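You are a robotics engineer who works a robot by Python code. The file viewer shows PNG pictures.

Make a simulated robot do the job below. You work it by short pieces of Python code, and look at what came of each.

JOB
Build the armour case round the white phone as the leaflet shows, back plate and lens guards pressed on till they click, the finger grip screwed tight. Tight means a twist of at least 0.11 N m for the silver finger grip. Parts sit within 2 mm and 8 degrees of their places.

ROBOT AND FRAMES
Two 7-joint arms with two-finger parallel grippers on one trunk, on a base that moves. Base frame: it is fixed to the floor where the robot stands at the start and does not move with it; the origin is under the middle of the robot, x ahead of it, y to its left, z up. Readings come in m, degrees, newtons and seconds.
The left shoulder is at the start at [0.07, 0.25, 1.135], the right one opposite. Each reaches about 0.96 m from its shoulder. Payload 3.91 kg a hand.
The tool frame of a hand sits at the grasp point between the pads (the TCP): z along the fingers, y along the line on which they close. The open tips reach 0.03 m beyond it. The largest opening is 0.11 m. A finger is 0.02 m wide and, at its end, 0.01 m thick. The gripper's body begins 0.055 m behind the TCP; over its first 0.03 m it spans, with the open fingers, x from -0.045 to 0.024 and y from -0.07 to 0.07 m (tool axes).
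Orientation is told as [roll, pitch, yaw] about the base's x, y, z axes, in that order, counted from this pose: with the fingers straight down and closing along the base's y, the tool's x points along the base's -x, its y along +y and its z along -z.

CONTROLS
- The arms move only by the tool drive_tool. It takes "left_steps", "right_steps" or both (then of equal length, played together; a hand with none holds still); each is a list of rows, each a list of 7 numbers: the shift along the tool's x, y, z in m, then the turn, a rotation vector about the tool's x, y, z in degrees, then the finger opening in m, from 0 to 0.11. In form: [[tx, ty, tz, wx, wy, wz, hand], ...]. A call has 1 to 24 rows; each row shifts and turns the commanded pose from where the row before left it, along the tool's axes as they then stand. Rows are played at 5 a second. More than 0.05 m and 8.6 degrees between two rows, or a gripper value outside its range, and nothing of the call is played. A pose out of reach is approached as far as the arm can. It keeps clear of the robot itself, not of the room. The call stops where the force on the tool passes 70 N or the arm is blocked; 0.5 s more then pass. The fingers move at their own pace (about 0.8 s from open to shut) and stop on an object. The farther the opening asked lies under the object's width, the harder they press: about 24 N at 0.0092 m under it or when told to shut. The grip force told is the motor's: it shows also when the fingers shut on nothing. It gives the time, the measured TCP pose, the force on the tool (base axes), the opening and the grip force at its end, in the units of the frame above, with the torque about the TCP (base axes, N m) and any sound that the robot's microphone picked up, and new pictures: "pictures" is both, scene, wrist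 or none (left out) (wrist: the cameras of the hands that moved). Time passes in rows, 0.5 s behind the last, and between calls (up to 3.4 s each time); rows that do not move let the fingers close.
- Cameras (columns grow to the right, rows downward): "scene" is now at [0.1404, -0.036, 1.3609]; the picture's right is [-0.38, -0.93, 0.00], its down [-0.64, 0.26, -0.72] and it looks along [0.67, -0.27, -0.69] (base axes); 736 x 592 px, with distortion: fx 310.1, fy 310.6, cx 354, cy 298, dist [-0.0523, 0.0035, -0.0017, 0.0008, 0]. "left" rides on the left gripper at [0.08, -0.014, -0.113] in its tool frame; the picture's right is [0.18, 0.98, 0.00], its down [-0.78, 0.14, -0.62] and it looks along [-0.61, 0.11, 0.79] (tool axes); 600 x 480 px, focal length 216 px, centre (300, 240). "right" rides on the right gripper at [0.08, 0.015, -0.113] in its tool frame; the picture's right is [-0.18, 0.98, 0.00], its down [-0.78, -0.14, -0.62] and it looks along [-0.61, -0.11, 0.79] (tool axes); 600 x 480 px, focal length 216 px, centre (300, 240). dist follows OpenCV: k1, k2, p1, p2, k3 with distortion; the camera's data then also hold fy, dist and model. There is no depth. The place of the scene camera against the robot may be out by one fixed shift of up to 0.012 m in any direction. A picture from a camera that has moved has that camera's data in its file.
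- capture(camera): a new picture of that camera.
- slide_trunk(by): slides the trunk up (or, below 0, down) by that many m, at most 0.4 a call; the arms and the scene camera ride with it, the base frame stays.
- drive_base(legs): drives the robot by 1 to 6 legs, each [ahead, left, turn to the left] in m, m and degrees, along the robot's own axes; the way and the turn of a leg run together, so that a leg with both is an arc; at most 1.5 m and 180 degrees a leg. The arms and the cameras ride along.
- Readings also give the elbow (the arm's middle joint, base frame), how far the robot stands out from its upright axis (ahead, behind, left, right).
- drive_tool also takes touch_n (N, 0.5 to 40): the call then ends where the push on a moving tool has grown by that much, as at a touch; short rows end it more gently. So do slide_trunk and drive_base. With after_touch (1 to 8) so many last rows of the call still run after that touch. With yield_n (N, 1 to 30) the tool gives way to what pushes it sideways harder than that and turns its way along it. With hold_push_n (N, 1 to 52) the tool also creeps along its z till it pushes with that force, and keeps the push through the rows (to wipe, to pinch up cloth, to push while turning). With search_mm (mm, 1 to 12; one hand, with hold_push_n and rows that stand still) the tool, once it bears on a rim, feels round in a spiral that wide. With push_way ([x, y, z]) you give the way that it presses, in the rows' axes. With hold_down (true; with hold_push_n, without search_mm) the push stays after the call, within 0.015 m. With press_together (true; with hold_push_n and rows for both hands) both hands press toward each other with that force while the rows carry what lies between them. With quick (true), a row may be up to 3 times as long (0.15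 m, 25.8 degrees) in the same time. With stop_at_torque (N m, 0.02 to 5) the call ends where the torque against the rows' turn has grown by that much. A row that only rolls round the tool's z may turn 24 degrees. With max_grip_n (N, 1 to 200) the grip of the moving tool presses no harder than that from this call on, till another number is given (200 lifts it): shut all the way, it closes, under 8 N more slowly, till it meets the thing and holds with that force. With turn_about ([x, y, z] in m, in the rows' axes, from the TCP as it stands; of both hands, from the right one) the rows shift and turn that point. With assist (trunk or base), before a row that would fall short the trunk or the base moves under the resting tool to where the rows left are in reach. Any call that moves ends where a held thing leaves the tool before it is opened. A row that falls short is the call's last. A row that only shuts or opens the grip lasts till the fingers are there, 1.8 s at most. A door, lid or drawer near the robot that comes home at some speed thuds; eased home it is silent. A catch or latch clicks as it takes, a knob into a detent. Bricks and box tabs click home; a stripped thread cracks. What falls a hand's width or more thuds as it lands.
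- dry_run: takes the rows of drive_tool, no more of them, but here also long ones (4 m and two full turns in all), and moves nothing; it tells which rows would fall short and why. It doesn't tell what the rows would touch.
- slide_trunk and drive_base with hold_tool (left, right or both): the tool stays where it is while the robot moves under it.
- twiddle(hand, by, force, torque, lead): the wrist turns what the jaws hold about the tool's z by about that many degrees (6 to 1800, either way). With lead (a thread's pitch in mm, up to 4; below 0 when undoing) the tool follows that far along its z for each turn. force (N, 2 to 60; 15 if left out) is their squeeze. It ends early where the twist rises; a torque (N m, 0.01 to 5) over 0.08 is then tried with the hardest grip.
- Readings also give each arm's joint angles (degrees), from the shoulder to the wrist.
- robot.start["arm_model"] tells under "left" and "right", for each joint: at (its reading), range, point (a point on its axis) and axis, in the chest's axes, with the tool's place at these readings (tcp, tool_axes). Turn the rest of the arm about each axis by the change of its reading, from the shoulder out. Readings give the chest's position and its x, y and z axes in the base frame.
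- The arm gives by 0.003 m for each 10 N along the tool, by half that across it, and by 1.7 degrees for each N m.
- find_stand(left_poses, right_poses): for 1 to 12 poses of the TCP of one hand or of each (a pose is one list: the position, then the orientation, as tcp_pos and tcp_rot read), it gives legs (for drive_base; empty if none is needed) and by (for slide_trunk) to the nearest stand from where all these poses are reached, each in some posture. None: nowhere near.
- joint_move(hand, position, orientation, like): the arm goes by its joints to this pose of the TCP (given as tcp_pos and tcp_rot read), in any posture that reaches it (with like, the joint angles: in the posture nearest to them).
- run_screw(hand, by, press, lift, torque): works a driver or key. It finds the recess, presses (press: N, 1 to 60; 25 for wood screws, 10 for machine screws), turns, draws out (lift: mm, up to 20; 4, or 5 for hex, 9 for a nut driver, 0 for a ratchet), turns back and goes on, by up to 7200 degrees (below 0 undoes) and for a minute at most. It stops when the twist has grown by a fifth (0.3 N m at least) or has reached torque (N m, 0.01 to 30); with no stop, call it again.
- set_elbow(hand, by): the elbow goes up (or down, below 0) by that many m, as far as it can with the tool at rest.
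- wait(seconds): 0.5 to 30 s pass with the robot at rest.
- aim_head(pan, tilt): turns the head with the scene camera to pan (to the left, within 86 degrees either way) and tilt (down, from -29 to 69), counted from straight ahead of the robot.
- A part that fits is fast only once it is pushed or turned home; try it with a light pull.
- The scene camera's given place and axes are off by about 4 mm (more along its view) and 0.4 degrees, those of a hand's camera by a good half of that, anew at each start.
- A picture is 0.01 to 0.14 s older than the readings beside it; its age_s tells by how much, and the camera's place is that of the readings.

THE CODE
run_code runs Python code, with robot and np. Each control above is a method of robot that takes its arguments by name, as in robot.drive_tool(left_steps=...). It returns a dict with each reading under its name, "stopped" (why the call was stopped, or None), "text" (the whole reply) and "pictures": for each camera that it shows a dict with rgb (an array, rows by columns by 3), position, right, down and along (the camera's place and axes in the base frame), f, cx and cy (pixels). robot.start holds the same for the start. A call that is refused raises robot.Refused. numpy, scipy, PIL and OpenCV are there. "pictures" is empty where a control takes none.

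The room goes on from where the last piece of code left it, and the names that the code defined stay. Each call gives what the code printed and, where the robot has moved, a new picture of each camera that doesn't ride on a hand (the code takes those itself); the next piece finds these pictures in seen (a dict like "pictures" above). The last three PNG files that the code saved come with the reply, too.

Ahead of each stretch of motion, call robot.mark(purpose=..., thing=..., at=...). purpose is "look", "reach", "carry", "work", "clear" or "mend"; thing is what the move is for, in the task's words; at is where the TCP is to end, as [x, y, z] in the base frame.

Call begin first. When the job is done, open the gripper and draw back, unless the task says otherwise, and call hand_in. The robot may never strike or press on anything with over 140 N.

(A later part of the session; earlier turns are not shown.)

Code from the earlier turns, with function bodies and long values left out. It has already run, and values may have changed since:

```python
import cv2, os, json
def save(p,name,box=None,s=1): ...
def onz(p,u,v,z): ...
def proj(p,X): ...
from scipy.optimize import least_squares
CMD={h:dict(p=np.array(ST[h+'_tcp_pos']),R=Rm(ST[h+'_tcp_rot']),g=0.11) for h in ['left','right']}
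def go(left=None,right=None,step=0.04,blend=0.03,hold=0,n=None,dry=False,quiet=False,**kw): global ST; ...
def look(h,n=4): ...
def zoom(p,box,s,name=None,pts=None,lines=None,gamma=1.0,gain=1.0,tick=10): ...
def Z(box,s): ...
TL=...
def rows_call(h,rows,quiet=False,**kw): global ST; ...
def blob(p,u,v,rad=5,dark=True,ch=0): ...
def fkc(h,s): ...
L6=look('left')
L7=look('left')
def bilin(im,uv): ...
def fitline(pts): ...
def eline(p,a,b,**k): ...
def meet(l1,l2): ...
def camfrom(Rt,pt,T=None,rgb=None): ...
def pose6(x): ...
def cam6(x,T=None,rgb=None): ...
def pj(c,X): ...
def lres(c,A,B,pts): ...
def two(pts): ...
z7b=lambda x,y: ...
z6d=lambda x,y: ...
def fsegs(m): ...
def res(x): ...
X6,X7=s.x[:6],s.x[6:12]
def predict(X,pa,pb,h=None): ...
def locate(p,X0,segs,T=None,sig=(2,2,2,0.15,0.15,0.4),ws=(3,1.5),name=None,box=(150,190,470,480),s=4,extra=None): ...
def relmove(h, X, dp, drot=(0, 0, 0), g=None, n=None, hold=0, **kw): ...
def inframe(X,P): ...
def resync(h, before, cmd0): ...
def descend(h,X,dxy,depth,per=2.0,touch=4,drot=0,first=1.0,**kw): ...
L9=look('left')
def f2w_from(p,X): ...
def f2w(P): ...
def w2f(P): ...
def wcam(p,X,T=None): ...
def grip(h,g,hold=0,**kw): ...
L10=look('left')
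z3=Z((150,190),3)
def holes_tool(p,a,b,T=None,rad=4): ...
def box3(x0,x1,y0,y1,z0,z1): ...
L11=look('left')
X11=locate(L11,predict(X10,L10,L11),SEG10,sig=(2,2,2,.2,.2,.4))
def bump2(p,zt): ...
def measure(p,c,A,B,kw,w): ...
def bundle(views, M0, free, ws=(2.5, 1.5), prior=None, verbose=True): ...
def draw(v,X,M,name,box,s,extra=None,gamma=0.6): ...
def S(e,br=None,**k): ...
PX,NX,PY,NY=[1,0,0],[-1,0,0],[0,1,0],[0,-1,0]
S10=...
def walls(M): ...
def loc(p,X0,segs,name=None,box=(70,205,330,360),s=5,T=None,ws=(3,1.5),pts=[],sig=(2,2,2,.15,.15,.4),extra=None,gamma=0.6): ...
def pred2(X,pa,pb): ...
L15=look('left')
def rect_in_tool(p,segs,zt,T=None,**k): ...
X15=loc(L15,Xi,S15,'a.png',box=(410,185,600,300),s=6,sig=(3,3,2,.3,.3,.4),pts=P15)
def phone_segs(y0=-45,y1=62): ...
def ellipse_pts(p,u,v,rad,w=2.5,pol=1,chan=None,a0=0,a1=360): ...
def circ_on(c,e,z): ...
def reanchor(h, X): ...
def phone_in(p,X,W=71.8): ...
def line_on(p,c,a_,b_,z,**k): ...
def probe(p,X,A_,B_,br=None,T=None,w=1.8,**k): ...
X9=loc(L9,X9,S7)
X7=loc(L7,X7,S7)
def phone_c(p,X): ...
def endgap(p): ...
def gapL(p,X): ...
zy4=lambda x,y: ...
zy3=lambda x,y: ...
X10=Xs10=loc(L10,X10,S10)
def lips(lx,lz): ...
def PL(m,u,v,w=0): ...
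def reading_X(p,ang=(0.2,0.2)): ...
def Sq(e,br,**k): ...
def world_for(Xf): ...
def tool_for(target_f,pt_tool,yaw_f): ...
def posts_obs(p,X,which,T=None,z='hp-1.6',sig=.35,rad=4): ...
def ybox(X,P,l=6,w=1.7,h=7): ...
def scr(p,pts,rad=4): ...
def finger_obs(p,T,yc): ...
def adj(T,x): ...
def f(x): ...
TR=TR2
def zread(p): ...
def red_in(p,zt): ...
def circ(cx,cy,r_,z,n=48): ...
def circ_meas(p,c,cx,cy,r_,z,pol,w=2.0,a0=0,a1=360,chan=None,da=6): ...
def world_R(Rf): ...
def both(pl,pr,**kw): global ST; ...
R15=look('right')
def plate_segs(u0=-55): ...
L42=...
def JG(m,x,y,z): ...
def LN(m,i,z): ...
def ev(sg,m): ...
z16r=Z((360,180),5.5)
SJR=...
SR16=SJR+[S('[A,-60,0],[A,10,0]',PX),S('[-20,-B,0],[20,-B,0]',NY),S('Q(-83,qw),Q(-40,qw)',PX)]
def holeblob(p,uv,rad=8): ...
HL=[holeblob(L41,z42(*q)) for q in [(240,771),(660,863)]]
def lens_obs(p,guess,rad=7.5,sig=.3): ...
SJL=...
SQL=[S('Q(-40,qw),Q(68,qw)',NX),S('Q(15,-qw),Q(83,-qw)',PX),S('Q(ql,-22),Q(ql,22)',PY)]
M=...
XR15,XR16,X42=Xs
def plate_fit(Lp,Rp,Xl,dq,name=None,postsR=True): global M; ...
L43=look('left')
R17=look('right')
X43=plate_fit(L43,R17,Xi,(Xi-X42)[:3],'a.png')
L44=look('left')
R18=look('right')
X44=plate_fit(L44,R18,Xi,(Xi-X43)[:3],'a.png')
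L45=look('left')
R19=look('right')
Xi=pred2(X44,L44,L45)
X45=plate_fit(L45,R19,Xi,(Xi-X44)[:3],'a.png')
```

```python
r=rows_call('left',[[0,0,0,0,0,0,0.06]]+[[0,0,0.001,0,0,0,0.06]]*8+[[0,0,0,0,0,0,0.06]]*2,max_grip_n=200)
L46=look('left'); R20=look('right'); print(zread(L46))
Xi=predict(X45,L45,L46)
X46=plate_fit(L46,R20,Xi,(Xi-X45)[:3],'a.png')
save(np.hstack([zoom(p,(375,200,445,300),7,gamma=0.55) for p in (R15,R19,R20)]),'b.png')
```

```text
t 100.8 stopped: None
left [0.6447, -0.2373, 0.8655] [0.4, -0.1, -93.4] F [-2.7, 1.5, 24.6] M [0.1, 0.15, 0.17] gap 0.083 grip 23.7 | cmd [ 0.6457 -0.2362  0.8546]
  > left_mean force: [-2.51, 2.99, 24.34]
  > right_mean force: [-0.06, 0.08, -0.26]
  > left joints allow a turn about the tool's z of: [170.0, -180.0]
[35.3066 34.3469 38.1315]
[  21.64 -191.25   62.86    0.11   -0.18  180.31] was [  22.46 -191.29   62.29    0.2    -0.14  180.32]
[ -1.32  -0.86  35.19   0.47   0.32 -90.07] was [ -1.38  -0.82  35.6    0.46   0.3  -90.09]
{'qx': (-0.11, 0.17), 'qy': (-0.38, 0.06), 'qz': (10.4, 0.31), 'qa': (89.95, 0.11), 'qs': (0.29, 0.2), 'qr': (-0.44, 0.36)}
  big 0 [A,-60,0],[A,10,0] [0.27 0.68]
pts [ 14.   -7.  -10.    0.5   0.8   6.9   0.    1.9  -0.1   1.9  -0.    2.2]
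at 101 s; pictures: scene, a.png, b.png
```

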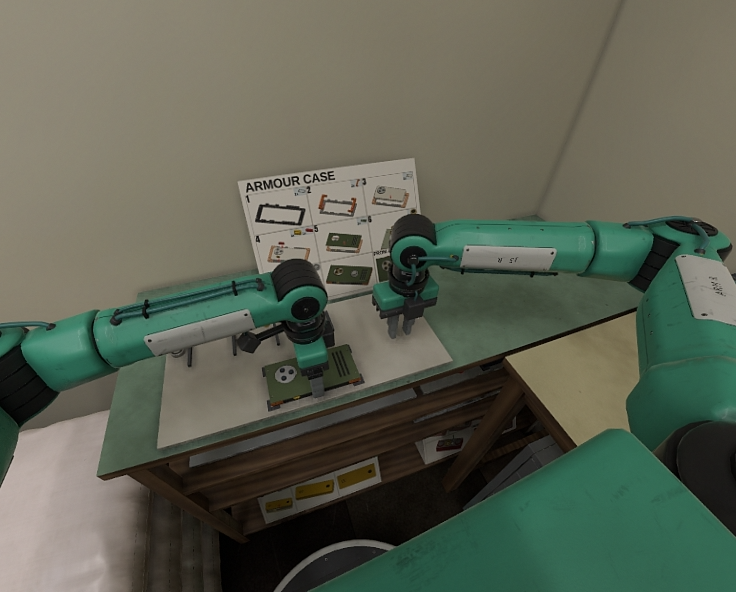

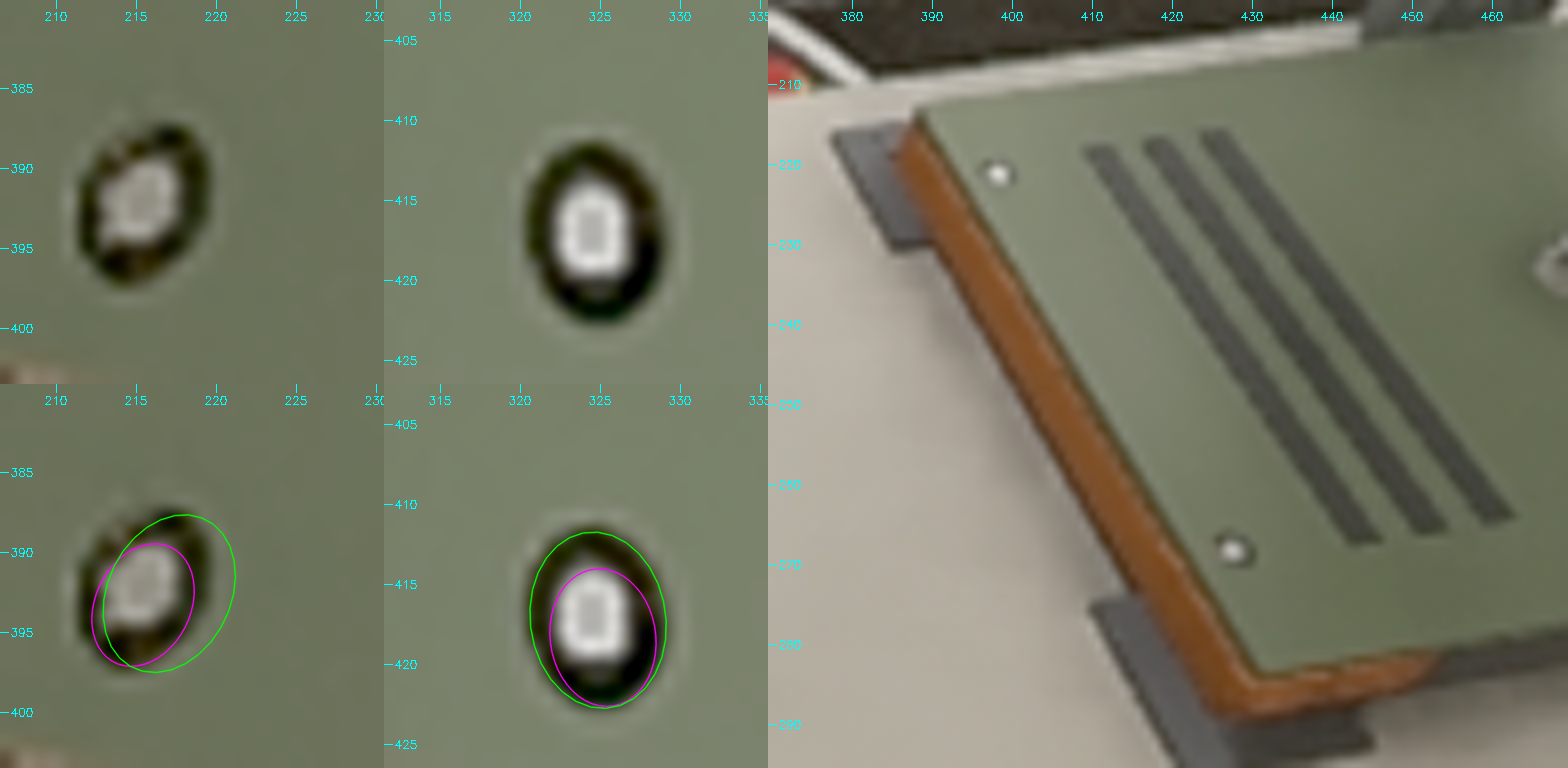

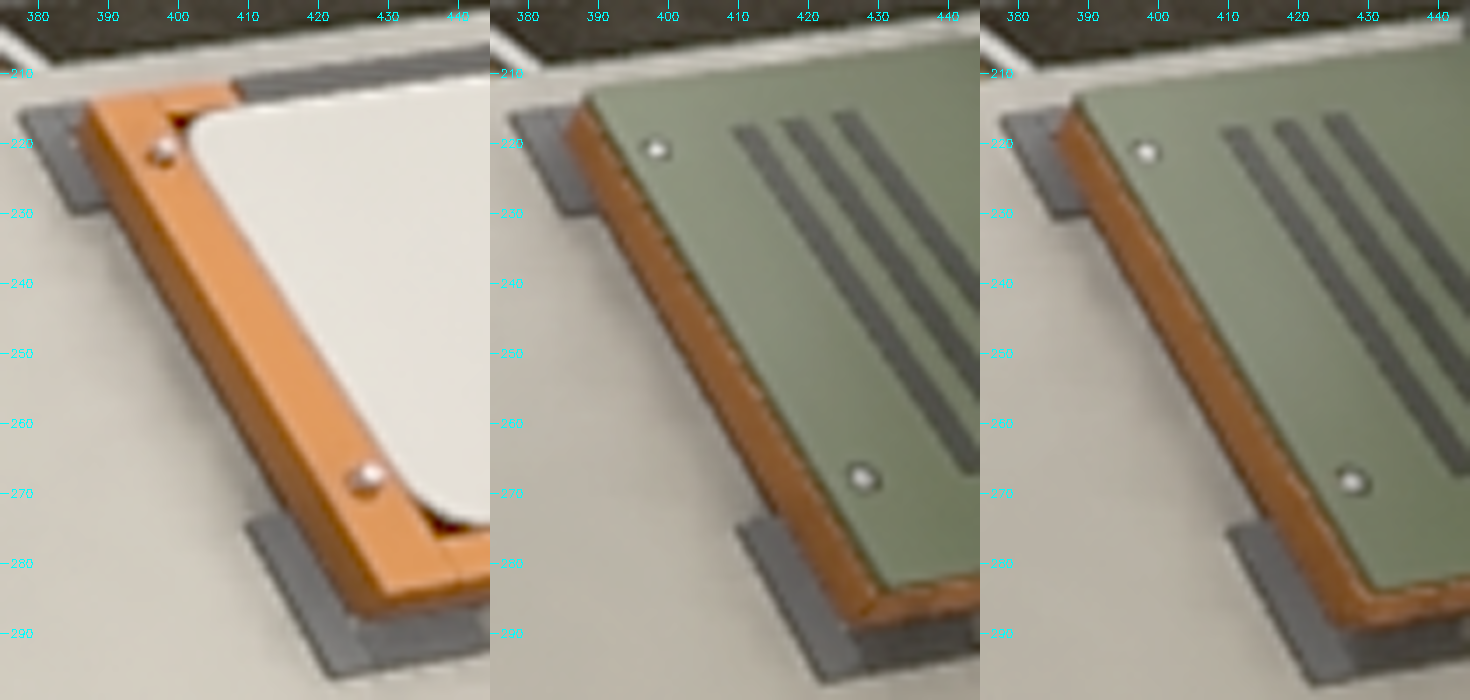

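```python
BL=np.array([0.8462,-0.1879,0.8302]);BR=np.array([0.8235,-0.6067,0.8295]);TLf=np.array([1.0029,-0.1954,1.0866])
def leaf(c,u0,u1,v0,v1,res=0.0002):
    eu=(BR-BL)/np.linalg.norm(BR-BL); evv=TLf-BL; evv-=eu*(eu@evv); evv/=np.linalg.norm(evv)
    U,Vv=np.meshgrid(np.arange(u0,u1,res),np.arange(v1,v0,-res)); P=BL+U[...,None]*eu+Vv[...,None]*evv
    uv=proj(c,P.reshape(-1,3)).astype(np.float32); im=cv2.remap(c['rgb'],uv[:,0].reshape(U.shape),uv[:,1].reshape(U.shape),cv2.INTER_CUBIC)
    return (255*(im/255.)**0.6).astype(np.uint8)
save(np.vstack([leaf(wcam(L15,X15),0.17,0.33,0.0,0.06,0.00012),leaf(wcam(L9,X9),0.08,0.24,0.0,0.07,0.00012)]),'a.png')
save(np.vstack([leaf(wcam(L10,X10),0.0,0.16,0.0,0.08,0.00013),leaf(wcam(L11,X11),0.0,0.16,0.0,0.08,0.00013)]),'b.png')
P3=look('scene',8); _=zoom(P3,(255,335,370,420),10,'c.png',gamma=0.6)
```

```text
at 101 s; pictures: a.png, b.png, c.png
```

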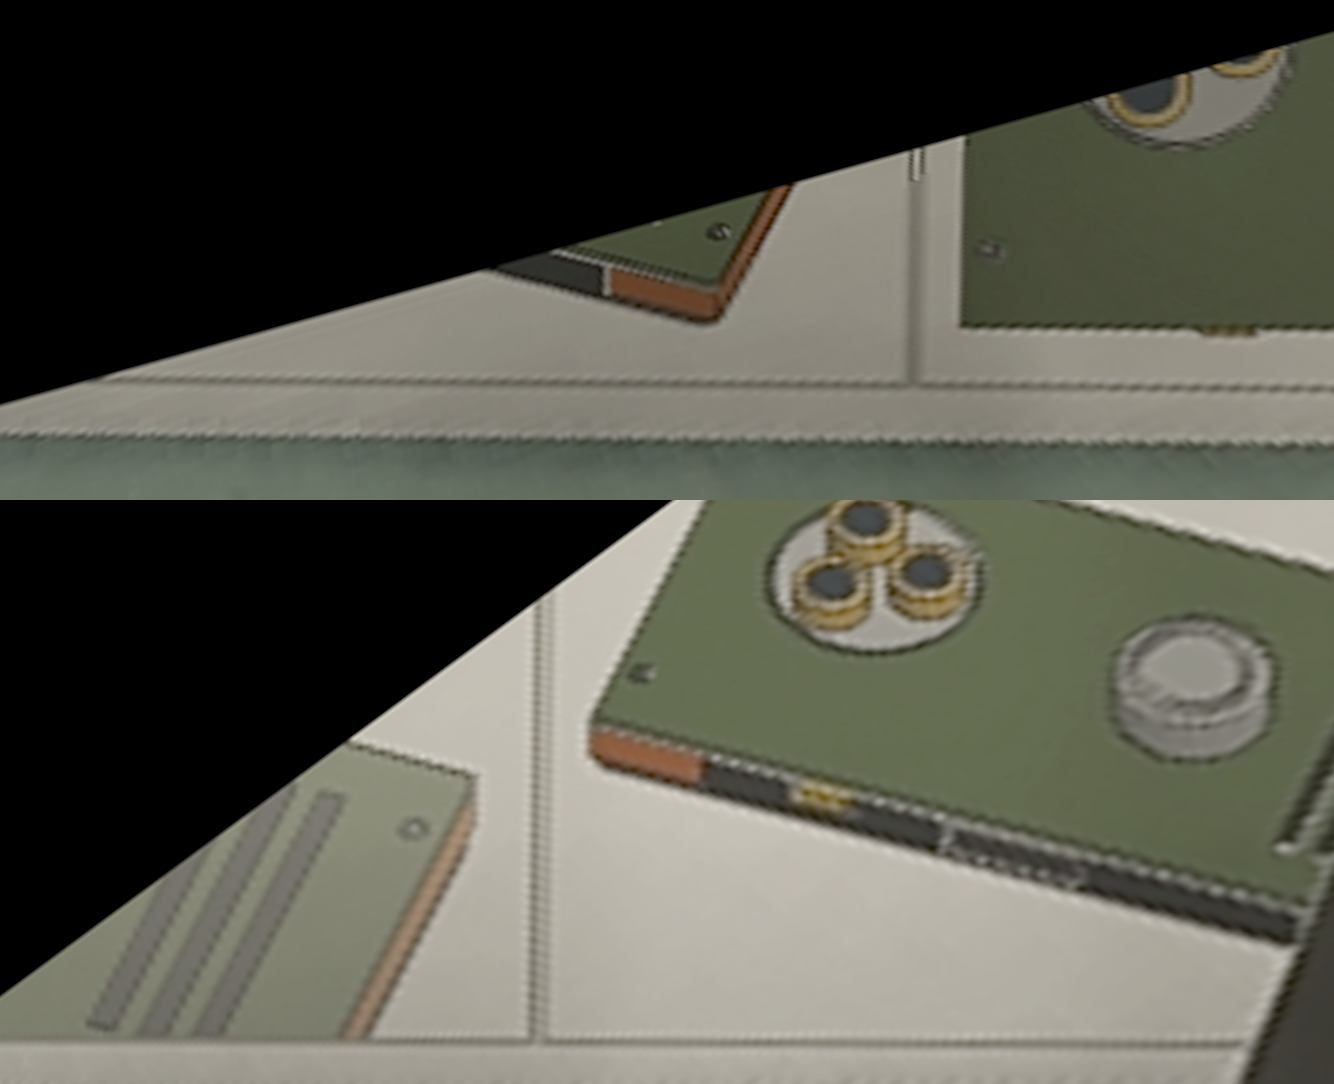

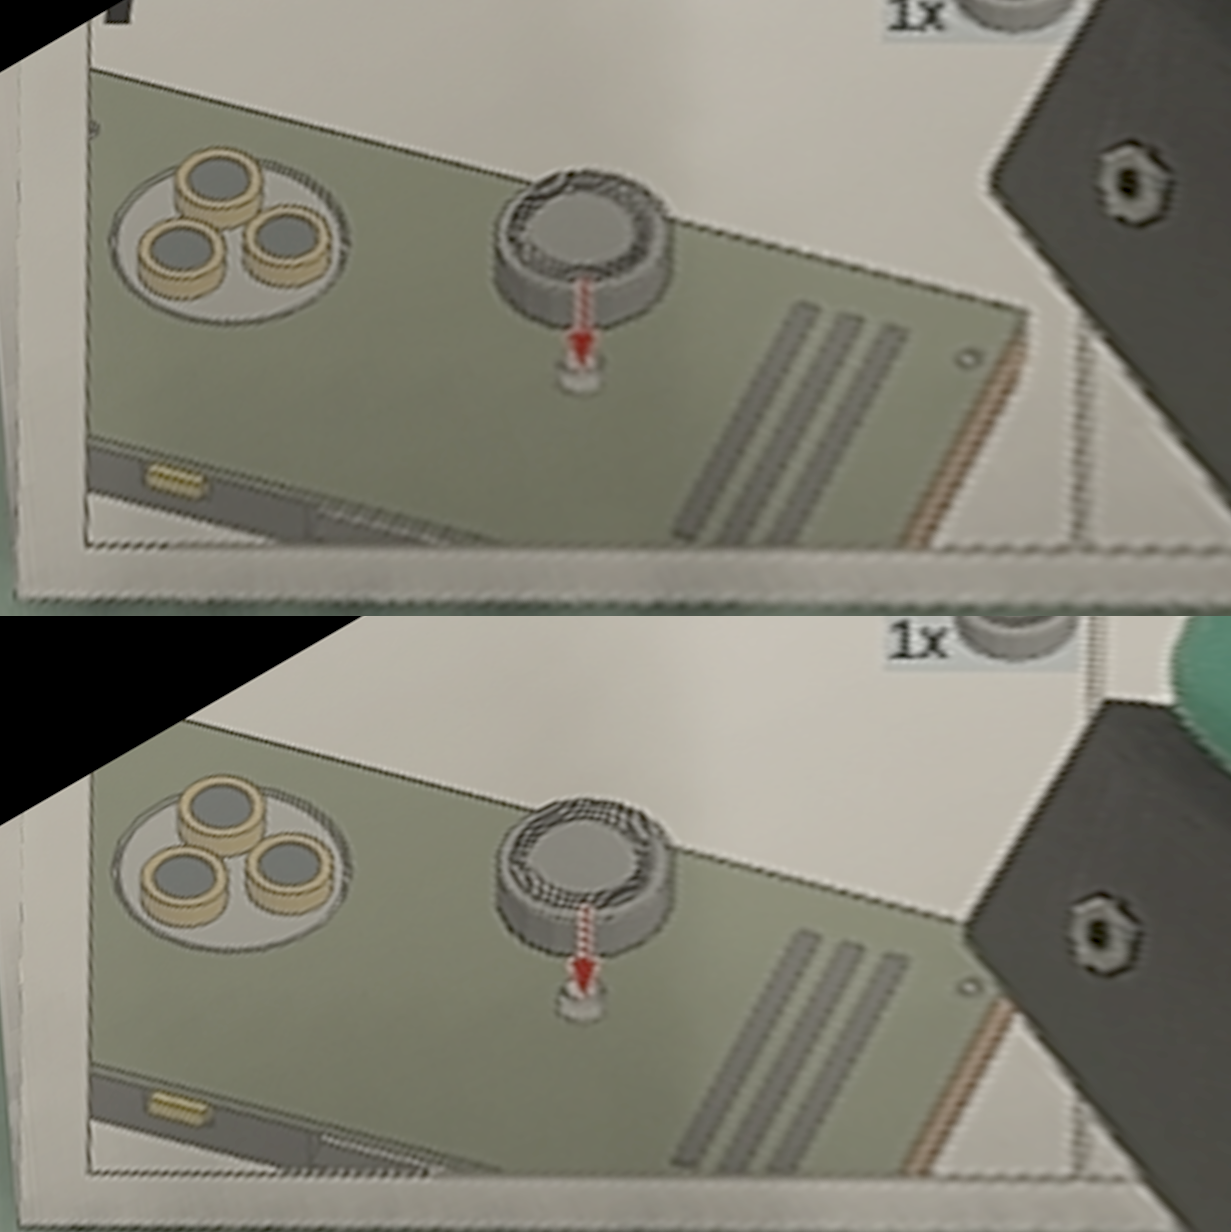

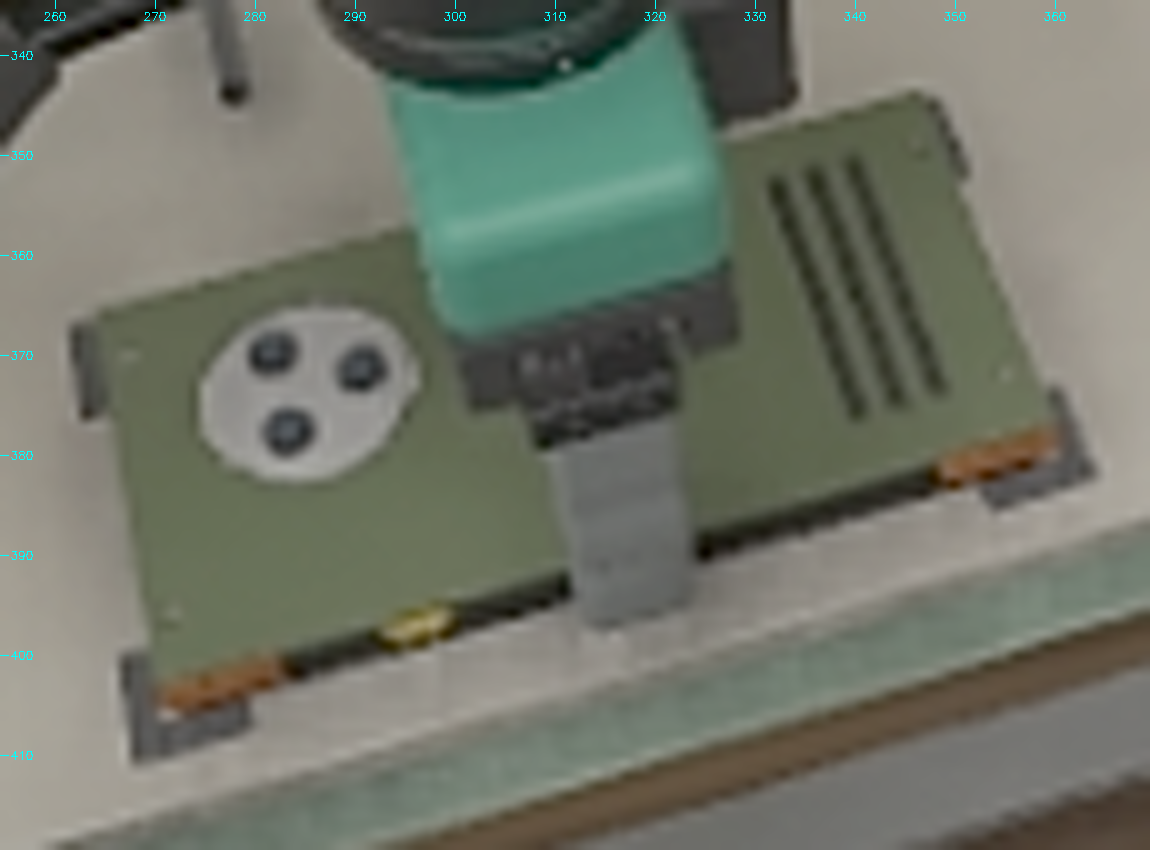

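```python
r=rows_call('left',[[0,0,-0.004,0,0,0,0.06]]*2+[[0,0,-0.003,0,0,0,0.06],[0,0,-0.0015,0,0,0,0.06]]+[[0,0,0,0,0,0,0.06]]*3)
L47=look('left'); R21=look('right'); print(zread(L47))
save(np.hstack([zoom(p,(375,200,445,300),7,gamma=0.55) for p in (R20,R21)]),'b.png')
```

```text
t 102.3 stopped: None
left [0.6438, -0.2376, 0.8669] [0.1, 0.0, -93.5] F [-0.8, 1.0, -3.9] M [0.01, 0.08, 0.14] gap 0.083 grip 24.3 | cmd [ 0.6456 -0.2362  0.8671]
  > left_mean force: [-0.87, 0.92, -3.57]
  > right_mean force: [-0.58, -0.11, 0.02]
  > left joints allow a turn about the tool's z of: [170.0, -180.0]
[36.7066 37.0313 38.8632]
at 102 s; pictures: scene, b.png
```

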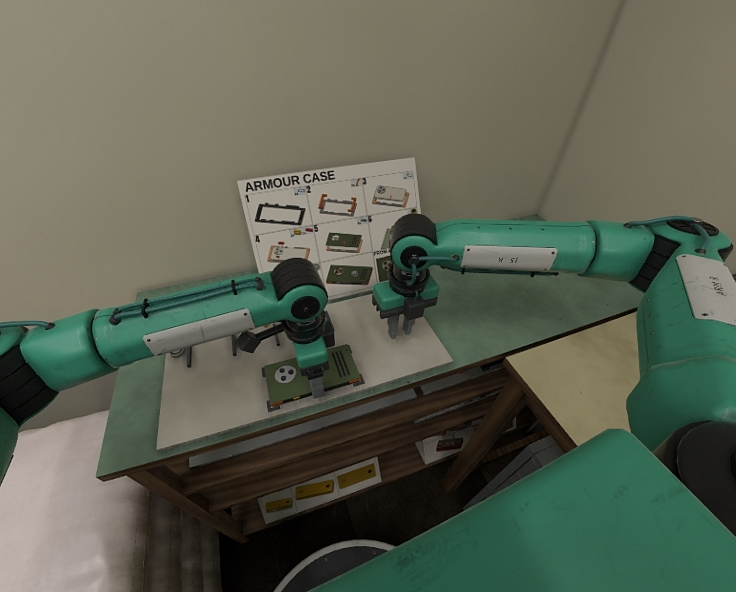

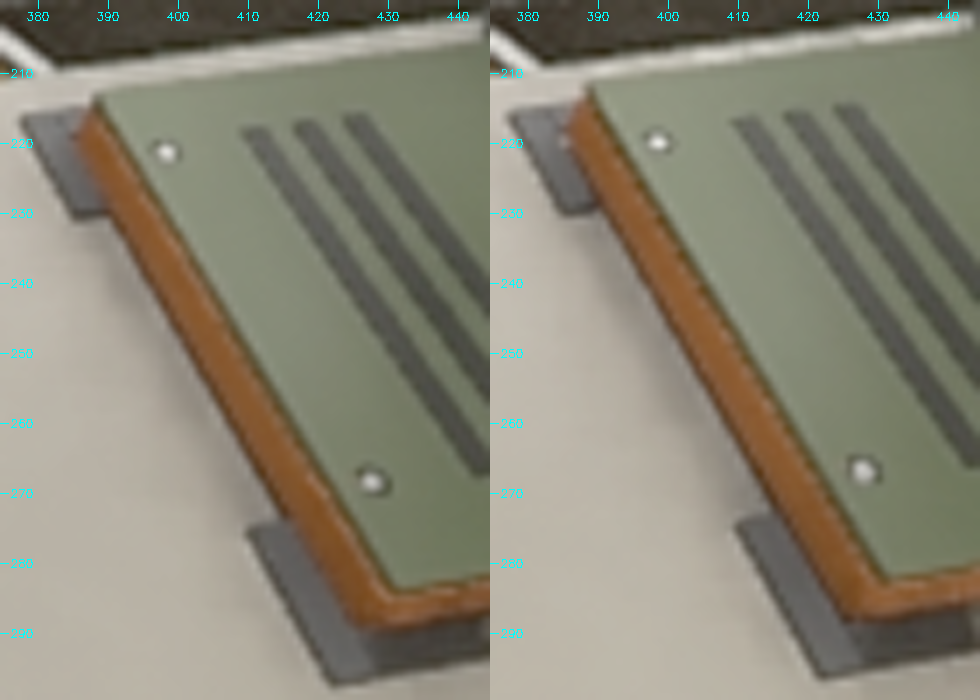

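```python
X11=loc(L11,X11,S10[:9])
def guard_fit(obs,c0):
    # obs: list of (picture, camera); fits the dark glass disc on top: x,y,z,r
    x=np.array(c0,float)
    for w in (4,2):
        E=[(c,circ_meas(p,c,x[0],x[1],x[3],x[2],1,w=w,chan=[1,0.5,-0.5])) for p,c in obs]
        def f(x): return np.concatenate([np.hypot(*(np.array([onz(c,*q,x[2]/1000)[:2] for q in e])*1000-x[:2]).T)-x[3] for c,e in E]+[[(x[2]-c0[2])*0.05]])
        so=least_squares(f,x,loss='soft_l1',f_scale=0.1); x=so.x
    return x
GU=[]
c10,c11,c6_,c7_=cam6(X10),cam6(X11),cam6(X6),cam6(X7)
for q,ob in [((172,617),[(L10,c10),(L6,c6_)]),((242,406),[(L10,c10),(L6,c6_),(L7,c7_)]),((283,211),[(L10,c10),(L6,c6_),(L7,c7_)])]:
    g_=onz(c10,*z3(*q),0.0065)*1000; GU.append(guard_fit(ob,[g_[0],g_[1],6.5,5.0])); print(GU[-1],f2w(GU[-1][:3]))
print('outer',circ_on(c10,circ_meas(L10,c10,GU[0][0],GU[0][1],7.4,GU[0][2],-1,chan=[1,0,-1],a0=-70,a1=70),GU[0][2]/1000))
r=rows_call('left',[[0,0,0.0022,0,0,0,0.06],[0,0,0,0,0,0,0.06]],quiet=True); print(r['left_ft_force'])
robot.mark(purpose='clear',thing='back plate',at=[0.645,-0.237,0.895])
grip('left',0.096,quiet=True)
pw_,rw=tool_for([GU[1][0],GU[1][1],0],[0.004,0.0014,0.048],-90); print(pw_,rw)
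robot.mark(purpose='reach',thing='lens guard',at=[float(pw_[0]),float(pw_[1]),0.863])
p0=CMD['left']['p'].copy()
r=go(left=[([p0[0],p0[1],0.9],None,0.096),(pw_,rw,0.026)],blend=0.015)
L48=look('left'); print(zread(L48)); R22=look('right')
_=zoom(L48,(0,100,600,480),2.3,'a.png',gamma=0.75,tick=20)
_=zoom(R22,(360,180,600,320),5.5,'b.png',gamma=0.7)
```

```text
[ 101.05   -8.29   34.81    0.3     0.24 -100.26] was [ 100.82   -8.44   34.47    0.37    0.27 -100.29]
{}
[163.1022  67.2715   4.6292   5.2461] [ 0.8132 -0.1793  0.8348]
[156.4037  26.1287   5.2618   5.2162] [ 0.804  -0.22    0.8355]
[155.5546 -29.2138   5.2994   5.1414] [ 0.7998 -0.2752  0.8355]
outer [163.1611  67.3239   7.4396   0.0851]
[-1.9, -0.7, -0.5]
[ 0.802  -0.2236  0.8779] [0, 0, np.float64(-93.47788286581118)]
t 105.3 stopped: None
left [0.8016, -0.2236, 0.8777] [-0.3, -0.6, -93.5] F [1.1, 0.2, -0.7] M [0.0, 0.02, 0.04] gap 0.0264 grip 0.1 | cmd [ 0.802  -0.2236  0.8779]
  > left joints allow a turn about the tool's z of: [140.0, -200.0]
[47.5066 47.9788 50.507 ]
at 105 s; pictures: scene, a.png, b.png
```

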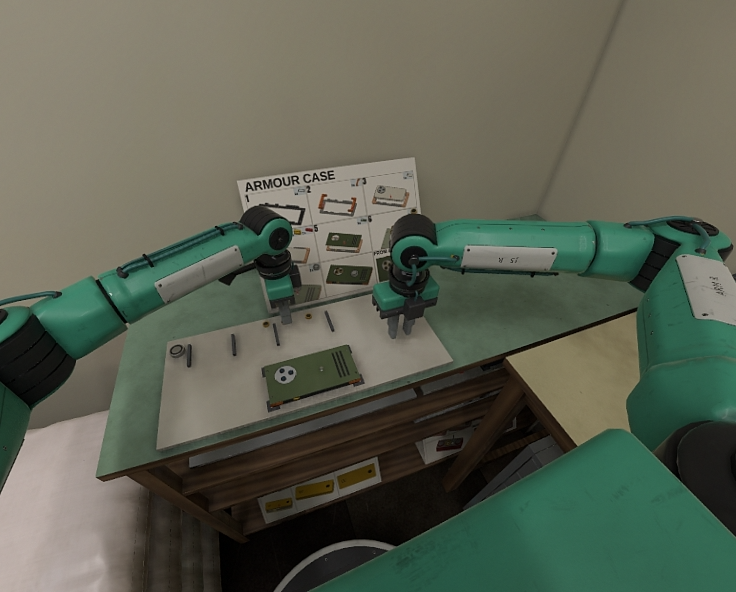

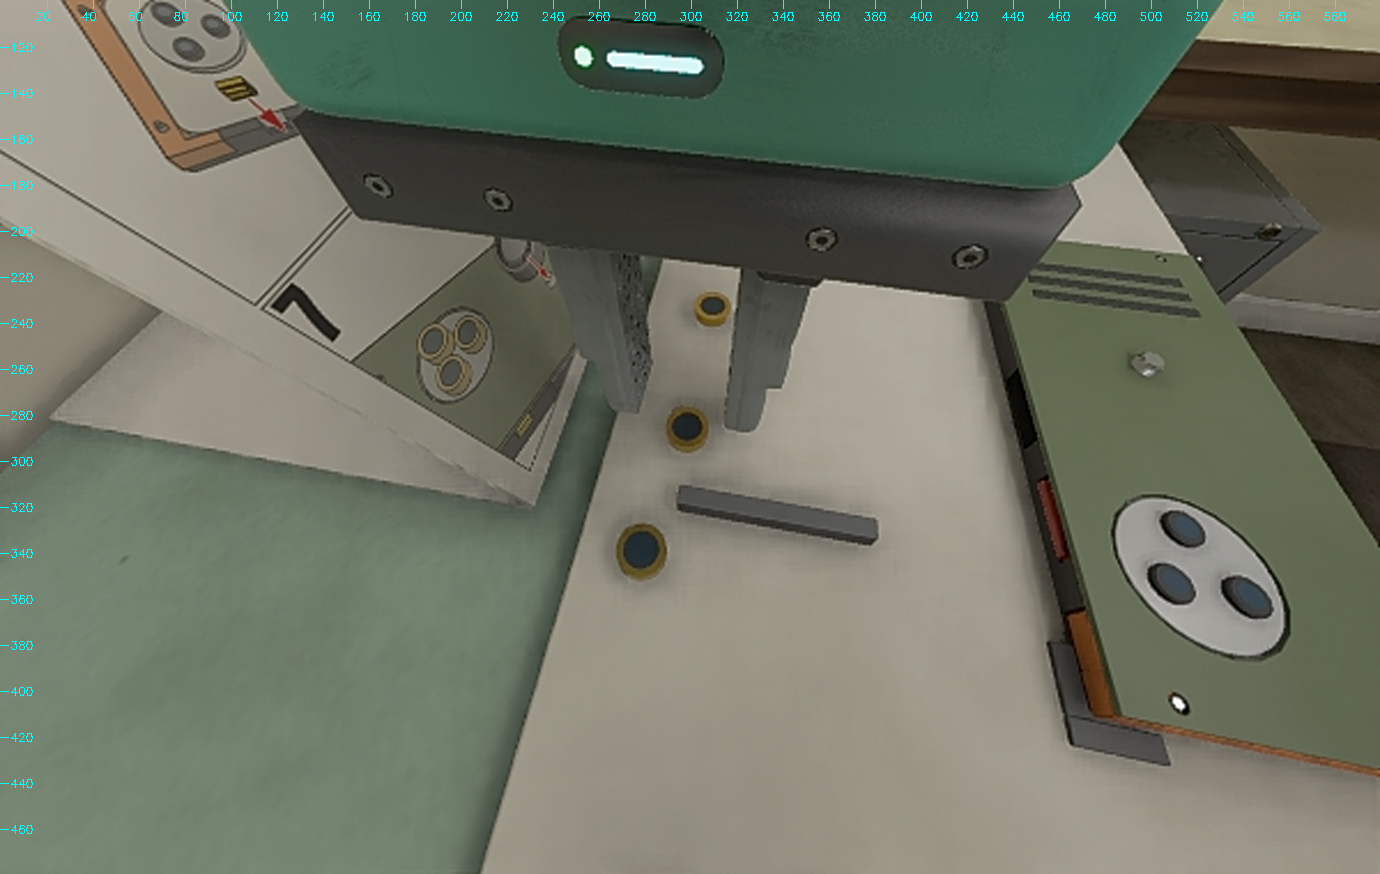

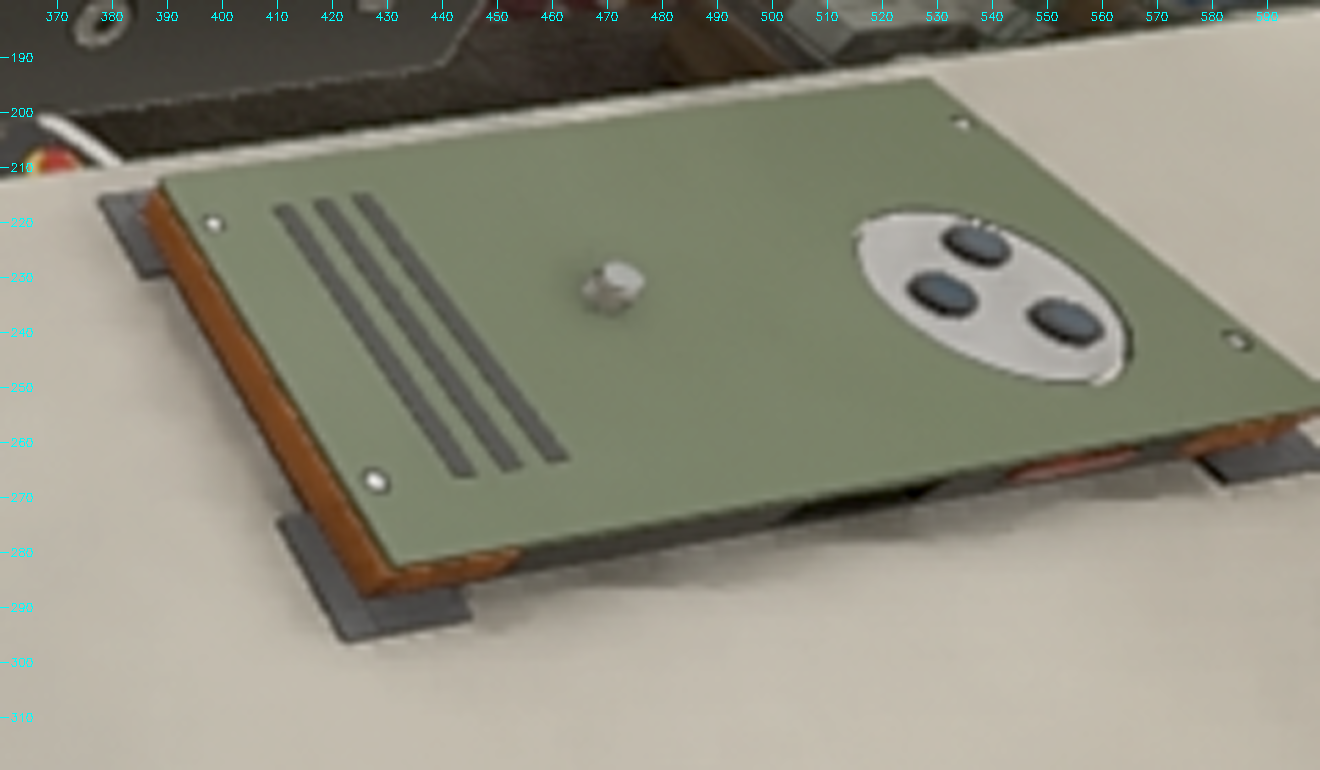

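```python
z48=Z((0,100),2.3)
M.update(qx=0,qy=0,qz=12.6,qa=90,qs=0,qr=0,su=-20.4,sv=0,sh=5)
P48=[('Q(ph,-28.2)',z48(1179,704),.4),('Q(-ph,28.2)',z48(1162,259),.5),('Q(ql,-qw)',z48(1120,713),.5),('Q(-ql,qw)',z48(1190,255),.6),('L(0,lz)',z48(1185,528),.4),('L(1,lz)',z48(1173,583),.4),('L(2,lz)',z48(1250,597),.4),('Q(su,sv,sh)',z48(1152,360),.5)]
X48=loc(L48,reading_X(L48,(0,-0.2)),[],pts=P48,sig=(4,4,1,.3,.3,.4))
S48=[S('Q(-80,qw),Q(25,qw)',None),S('[A,-50,0],[A,60,0]',PX),S('Q(-50,-qw),Q(80,-qw)',NX),S('Q(ql,-40),Q(ql,20)',NY,chan=[-1,1,0]),S('J(KX,72,0),J(KX,90,0)',PX),S('J(28,KY,kh),J(47,KY,kh)',PY)]
PR22=[('Q(-ph,28.2)',z16r(212,222),.4),('Q(-ph,-28.2)',z16r(375,481),.4),('Q(ph,28.2)',z16r(963,124),.4),('Q(ph,-28.2)',z16r(1236,340),.4),('Q(su,sv,sh)',z16r(621,276),.4),('L(0,lz)',z16r(945,291),.4),('L(1,lz)',z16r(1068,319),.4),('L(2,lz)',z16r(978,242),.4)]
SR22=SJR+[S('[A,-60,0],[A,60,0]',PX),S('[-20,-B,0],[20,-B,0]',NY),S('Q(-83,qw),Q(83,qw)',NX),S('Q(ql,-38),Q(ql,40)',PY),S('Q(-60,-qw),Q(20,-qw)',NX)]
V=[dict(p=L48,X=X48,pts=P48,segs=S48,sig=(2,2,.6,.2,.2,.3)),dict(p=R22,X=XR16,T=TR,pts=PR22,segs=SR22,sig=(1,1,.6,.2,.2,.3))]
Xs,M=bundle(V,M,dict(qz=1,jx=.8,jy=.8,ja=.4,lx=.4,ly=.4,la=.2,lz=.7,su=1,sv=.3,sh=1),ws=(3,2,1.5)); X48=Xs[0]; XR22=Xs[1]
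bx=(445,345,520,440)
save(np.hstack([zoom(L48,bx,9,gamma=0.5),draw(V[0],X48,M,None,bx,9,extra=[[[42.25,20,10.3],[42.25,85,10.3]]],gamma=0.5)]),'a.png')
c48=cam6(X48)
GU2=[guard_fit([(L48,c48)],g_) for g_ in GU]; print(np.array(GU2))
def guard_tool(p,c0,zt):
    x=np.array(c0,float)
    for w in (4,2): x=circ_on(TL,circ_meas(p,TL,x[0],x[1],5.2,zt,1,w=w,chan=[1,0.5,-0.5]),zt/1000)
    return x
g0=onz(TL,*z48(687,426),(X48[2]-5.3)/1000)*1000; GT=guard_tool(L48,g0,X48[2]-5.3); print(GT)
bx=(280,270,320,305)
save(np.hstack([zoom(L48,bx,16,gamma=0.6,tick=5),zoom(L48,bx,16,gamma=0.6,tick=5,lines=[pj(TL,circ(GT[0],GT[1],7.45,z_)) for z_ in (X48[2]-5.3,X48[2])])]),'b.png')
```

```text
[156.    22.31  47.9    0.04  -0.25 -90.06] was [153.66  22.59  47.74   0.    -0.2  -90.17]
{}
pts [-1.   0.1 -1.4  0.2  1.   3.1  1.3  0.3  0.  -0.2  0.2 -0.4 -0.6 -0.6  1.2 -0.4]
[156.05  22.45  47.86  -0.13  -0.32 -90.05] was [156.    22.31  47.9    0.04  -0.25 -90.06]
[  22.58 -191.37   62.31    0.05    0.02  180.42] was [  22.46 -191.29   62.29    0.2    -0.14  180.32]
{'qz': (13.3, 0.16), 'jx': (-0.52, 0.1), 'jy': (0.58, 0.07), 'ja': (0.05, 0.07), 'lx': (10.87, 0.14), 'ly': (48.33, 0.13), 'la': (-0.1, 0.19), 'lz': (14.97, 0.22), 'su': (-20.21, 0.33), 'sv': (-0.09, 0.24), 'sh': (4.75, 0.37)}
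  big 1 Q(-60,-qw),Q(20,-qw) [0.08 0.46]
pts [-0.  -0.4 -1.4 -0.   1.8  2.6  1.2  0.2  0.2  0.1  0.6 -0.1 -0.5 -0.2  1.  -0.2  0.6  0.7  0.1 -0.2 -0.2 -0.6  0.   0.4 -0.2  0.7 -0.1  0.3 -0.1  0.3  0.4
  0.3]
[[162.2546  68.1921   5.4016   5.2106]
 [155.896   27.7633   6.811    5.1239]
 [155.3057 -26.7046   6.8421   4.9789]]
[4.7887 0.0855 5.1745 0.1215]
at 105 s; pictures: a.png, b.png
```

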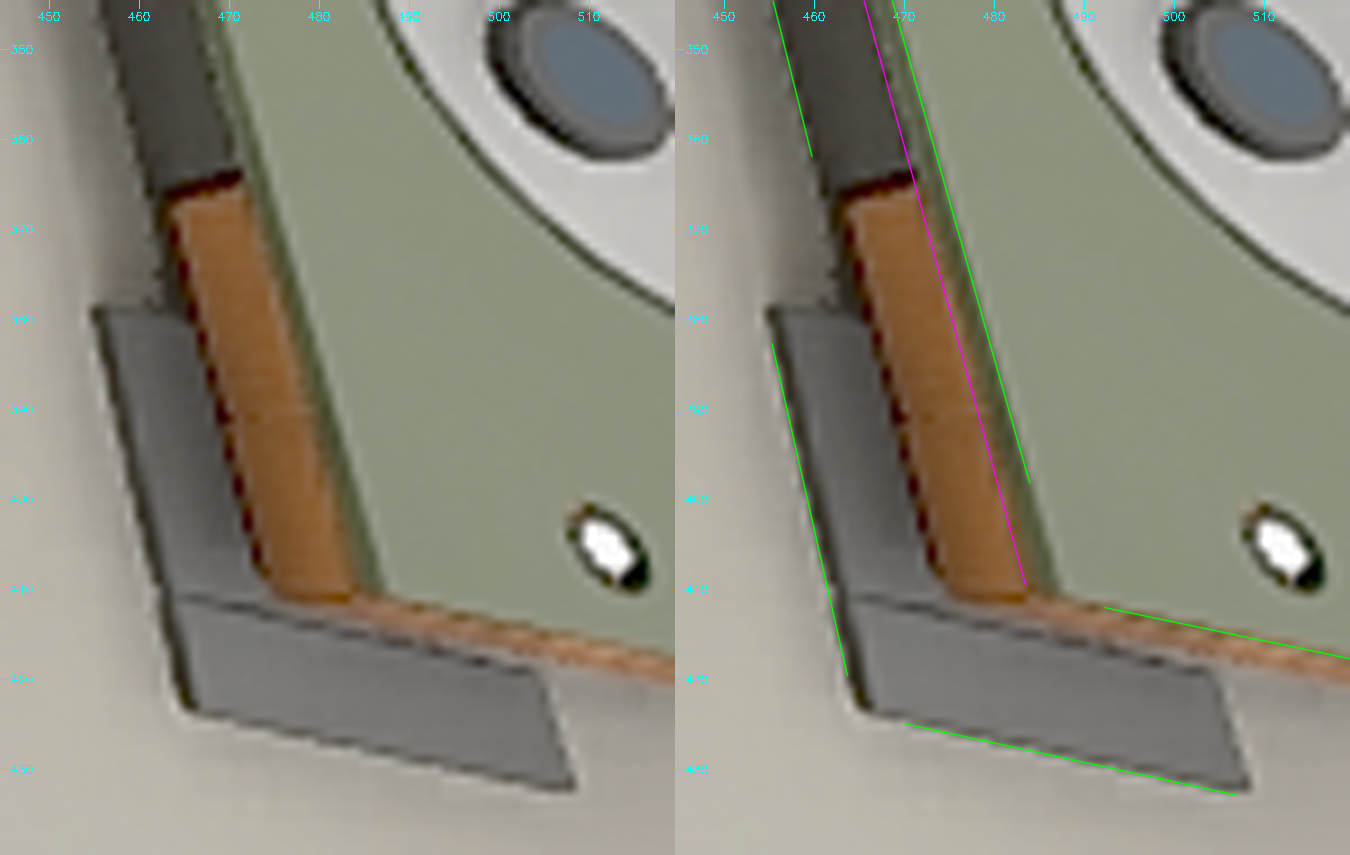

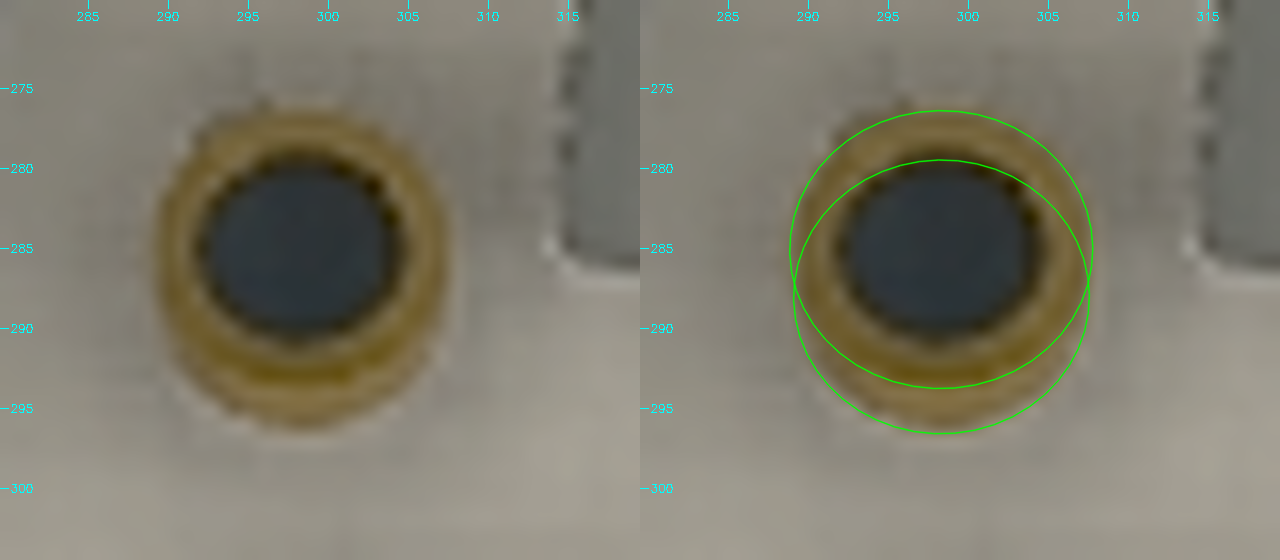

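```python
def down_grip(dx,dy,dz,g0,g1,force=20,gc=0.0):
    fr=np.array([0.3,0.4,0.2,0.1]); fx=np.array([0.4,0.45,0.15,0])
    return rows_call('left',[[dx*a_/1000,dy*a_/1000,dz*b_/1000,0,0,0,g1] for a_,b_ in zip(fx,fr)]+[[0,0,0,0,0,0,g1],[0,0,0,0,0,0,gc],[0,0,0,0,0,0,gc]],max_grip_n=force)
r=down_grip(GT[0]-4.0,GT[1]-1.4,48.0-33.1,0.026,0.023)
L49=look('left'); print(zread(L49))
zt=zread(L49)[2]-2.45-5.2
GH=guard_tool(L49,[4,1.4],zt); print(GH,zt)
bx=(272,250,322,295)
save(np.hstack([zoom(L49,bx,14,gamma=0.6,tick=5),zoom(L49,bx,14,gamma=0.6,tick=5,lines=[pj(TL,circ(GH[0],GH[1],7.45,z_)) for z_ in (zt,zt+5.2)])]),'b.png')
```

```text
t 107.4 stopped: None
left [0.801, -0.2238, 0.8631] [0.0, -0.4, -93.5] F [0.1, -1.4, 1.0] M [-0.01, 0.0, 0.01] gap 0.0134 grip 19.9 | cmd [ 0.8008 -0.2227  0.863 ]
  > left_mean force: [-0.02, -0.19, 0.24]
  > right_mean force: [0.08, 0.05, -0.19]
  > left joints allow a turn about the tool's z of: [140.0, -200.0]
[32.9066 34.0679 35.0678]
[5.2088 1.3208 5.1617 0.1068] 27.417814328549387
at 107 s; pictures: scene, b.png
```

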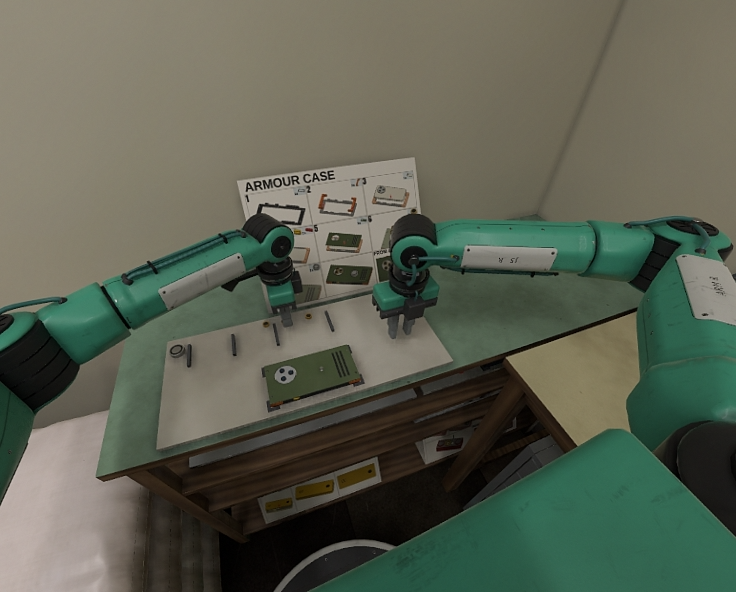

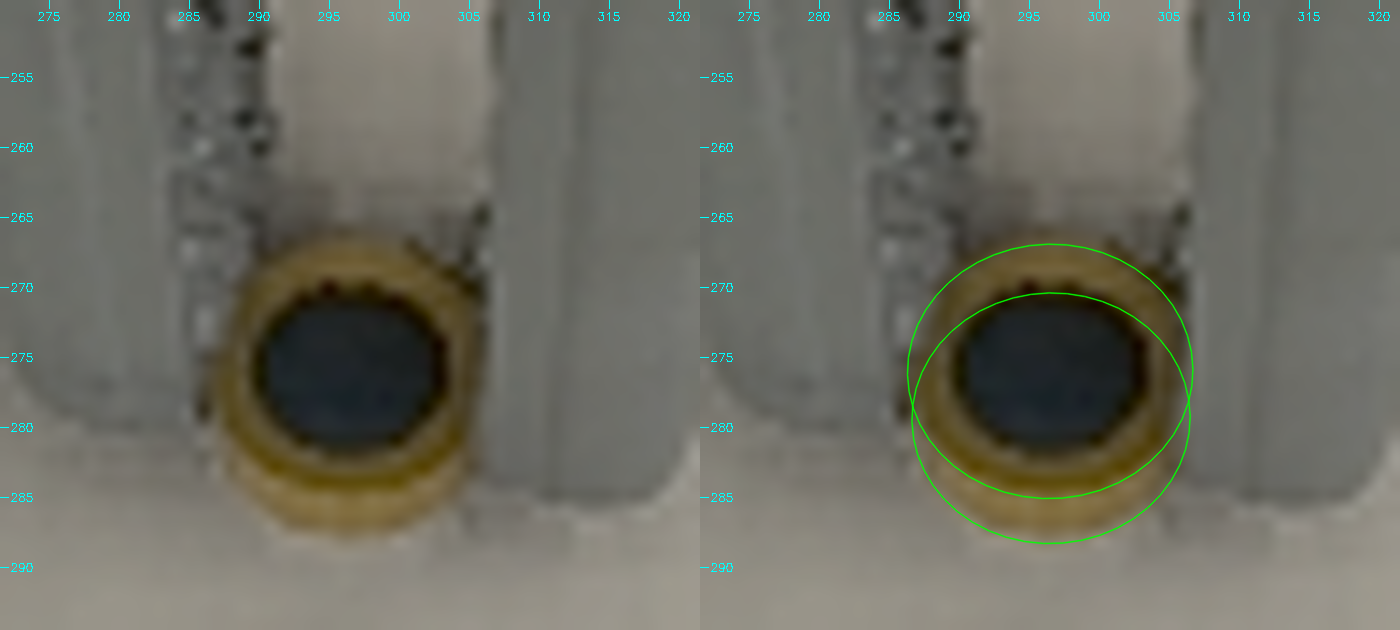

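```python
X49=loc(L49,pred2(X48,L48,L49),[S('Q(-50,qw),Q(15,qw)',None)]+S48[1:3]+[S('Q(ql,-40),Q(ql,0)',NY,chan=[-1,1,0])]+S48[4:],sig=(2,2,.6,.15,.15,.3))
ZG=(X49[2]+zread(L49)[2]-2.45)/2-5.1
GH=guard_tool(L49,[4,1.4],ZG); GP=np.array([GH[0],GH[1],ZG])/1000; print(GP)
tg=np.array(LN(M,0,0)); pw_,rw=tool_for([tg[0],tg[1],28],GP,-90)
robot.mark(purpose='carry',thing='lens guard',at=[float(pw_[0]),float(pw_[1]),0.875])
p0=CMD['left']['p'].copy()
r=go(left=[([p0[0],p0[1],0.893],None),(pw_,rw)],blend=0.012,hold=1)
L50=look('left'); print(zread(L50))
_=zoom(L50,(150,200,410,480),4,'a.png',gamma=0.7)
```

```text
[154.84  22.06  33.05  -0.02  -0.16 -90.06] was [155.    22.48  32.88   0.11  -0.15 -90.06]
{}
[0.005  0.0013 0.0277]
t 109.3 stopped: None
left [0.6587, -0.2055, 0.8849] [-0.1, -0.1, -93.4] F [0.4, 0.1, -1.1] M [-0.01, 0.01, -0.02] gap 0.0134 grip 20.1 | cmd [ 0.6575 -0.2042  0.8856]
  > left joints allow a turn about the tool's z of: [160.0, -180.0]
[54.7066 55.4222 56.574 ]
at 109 s; pictures: scene, a.png
```

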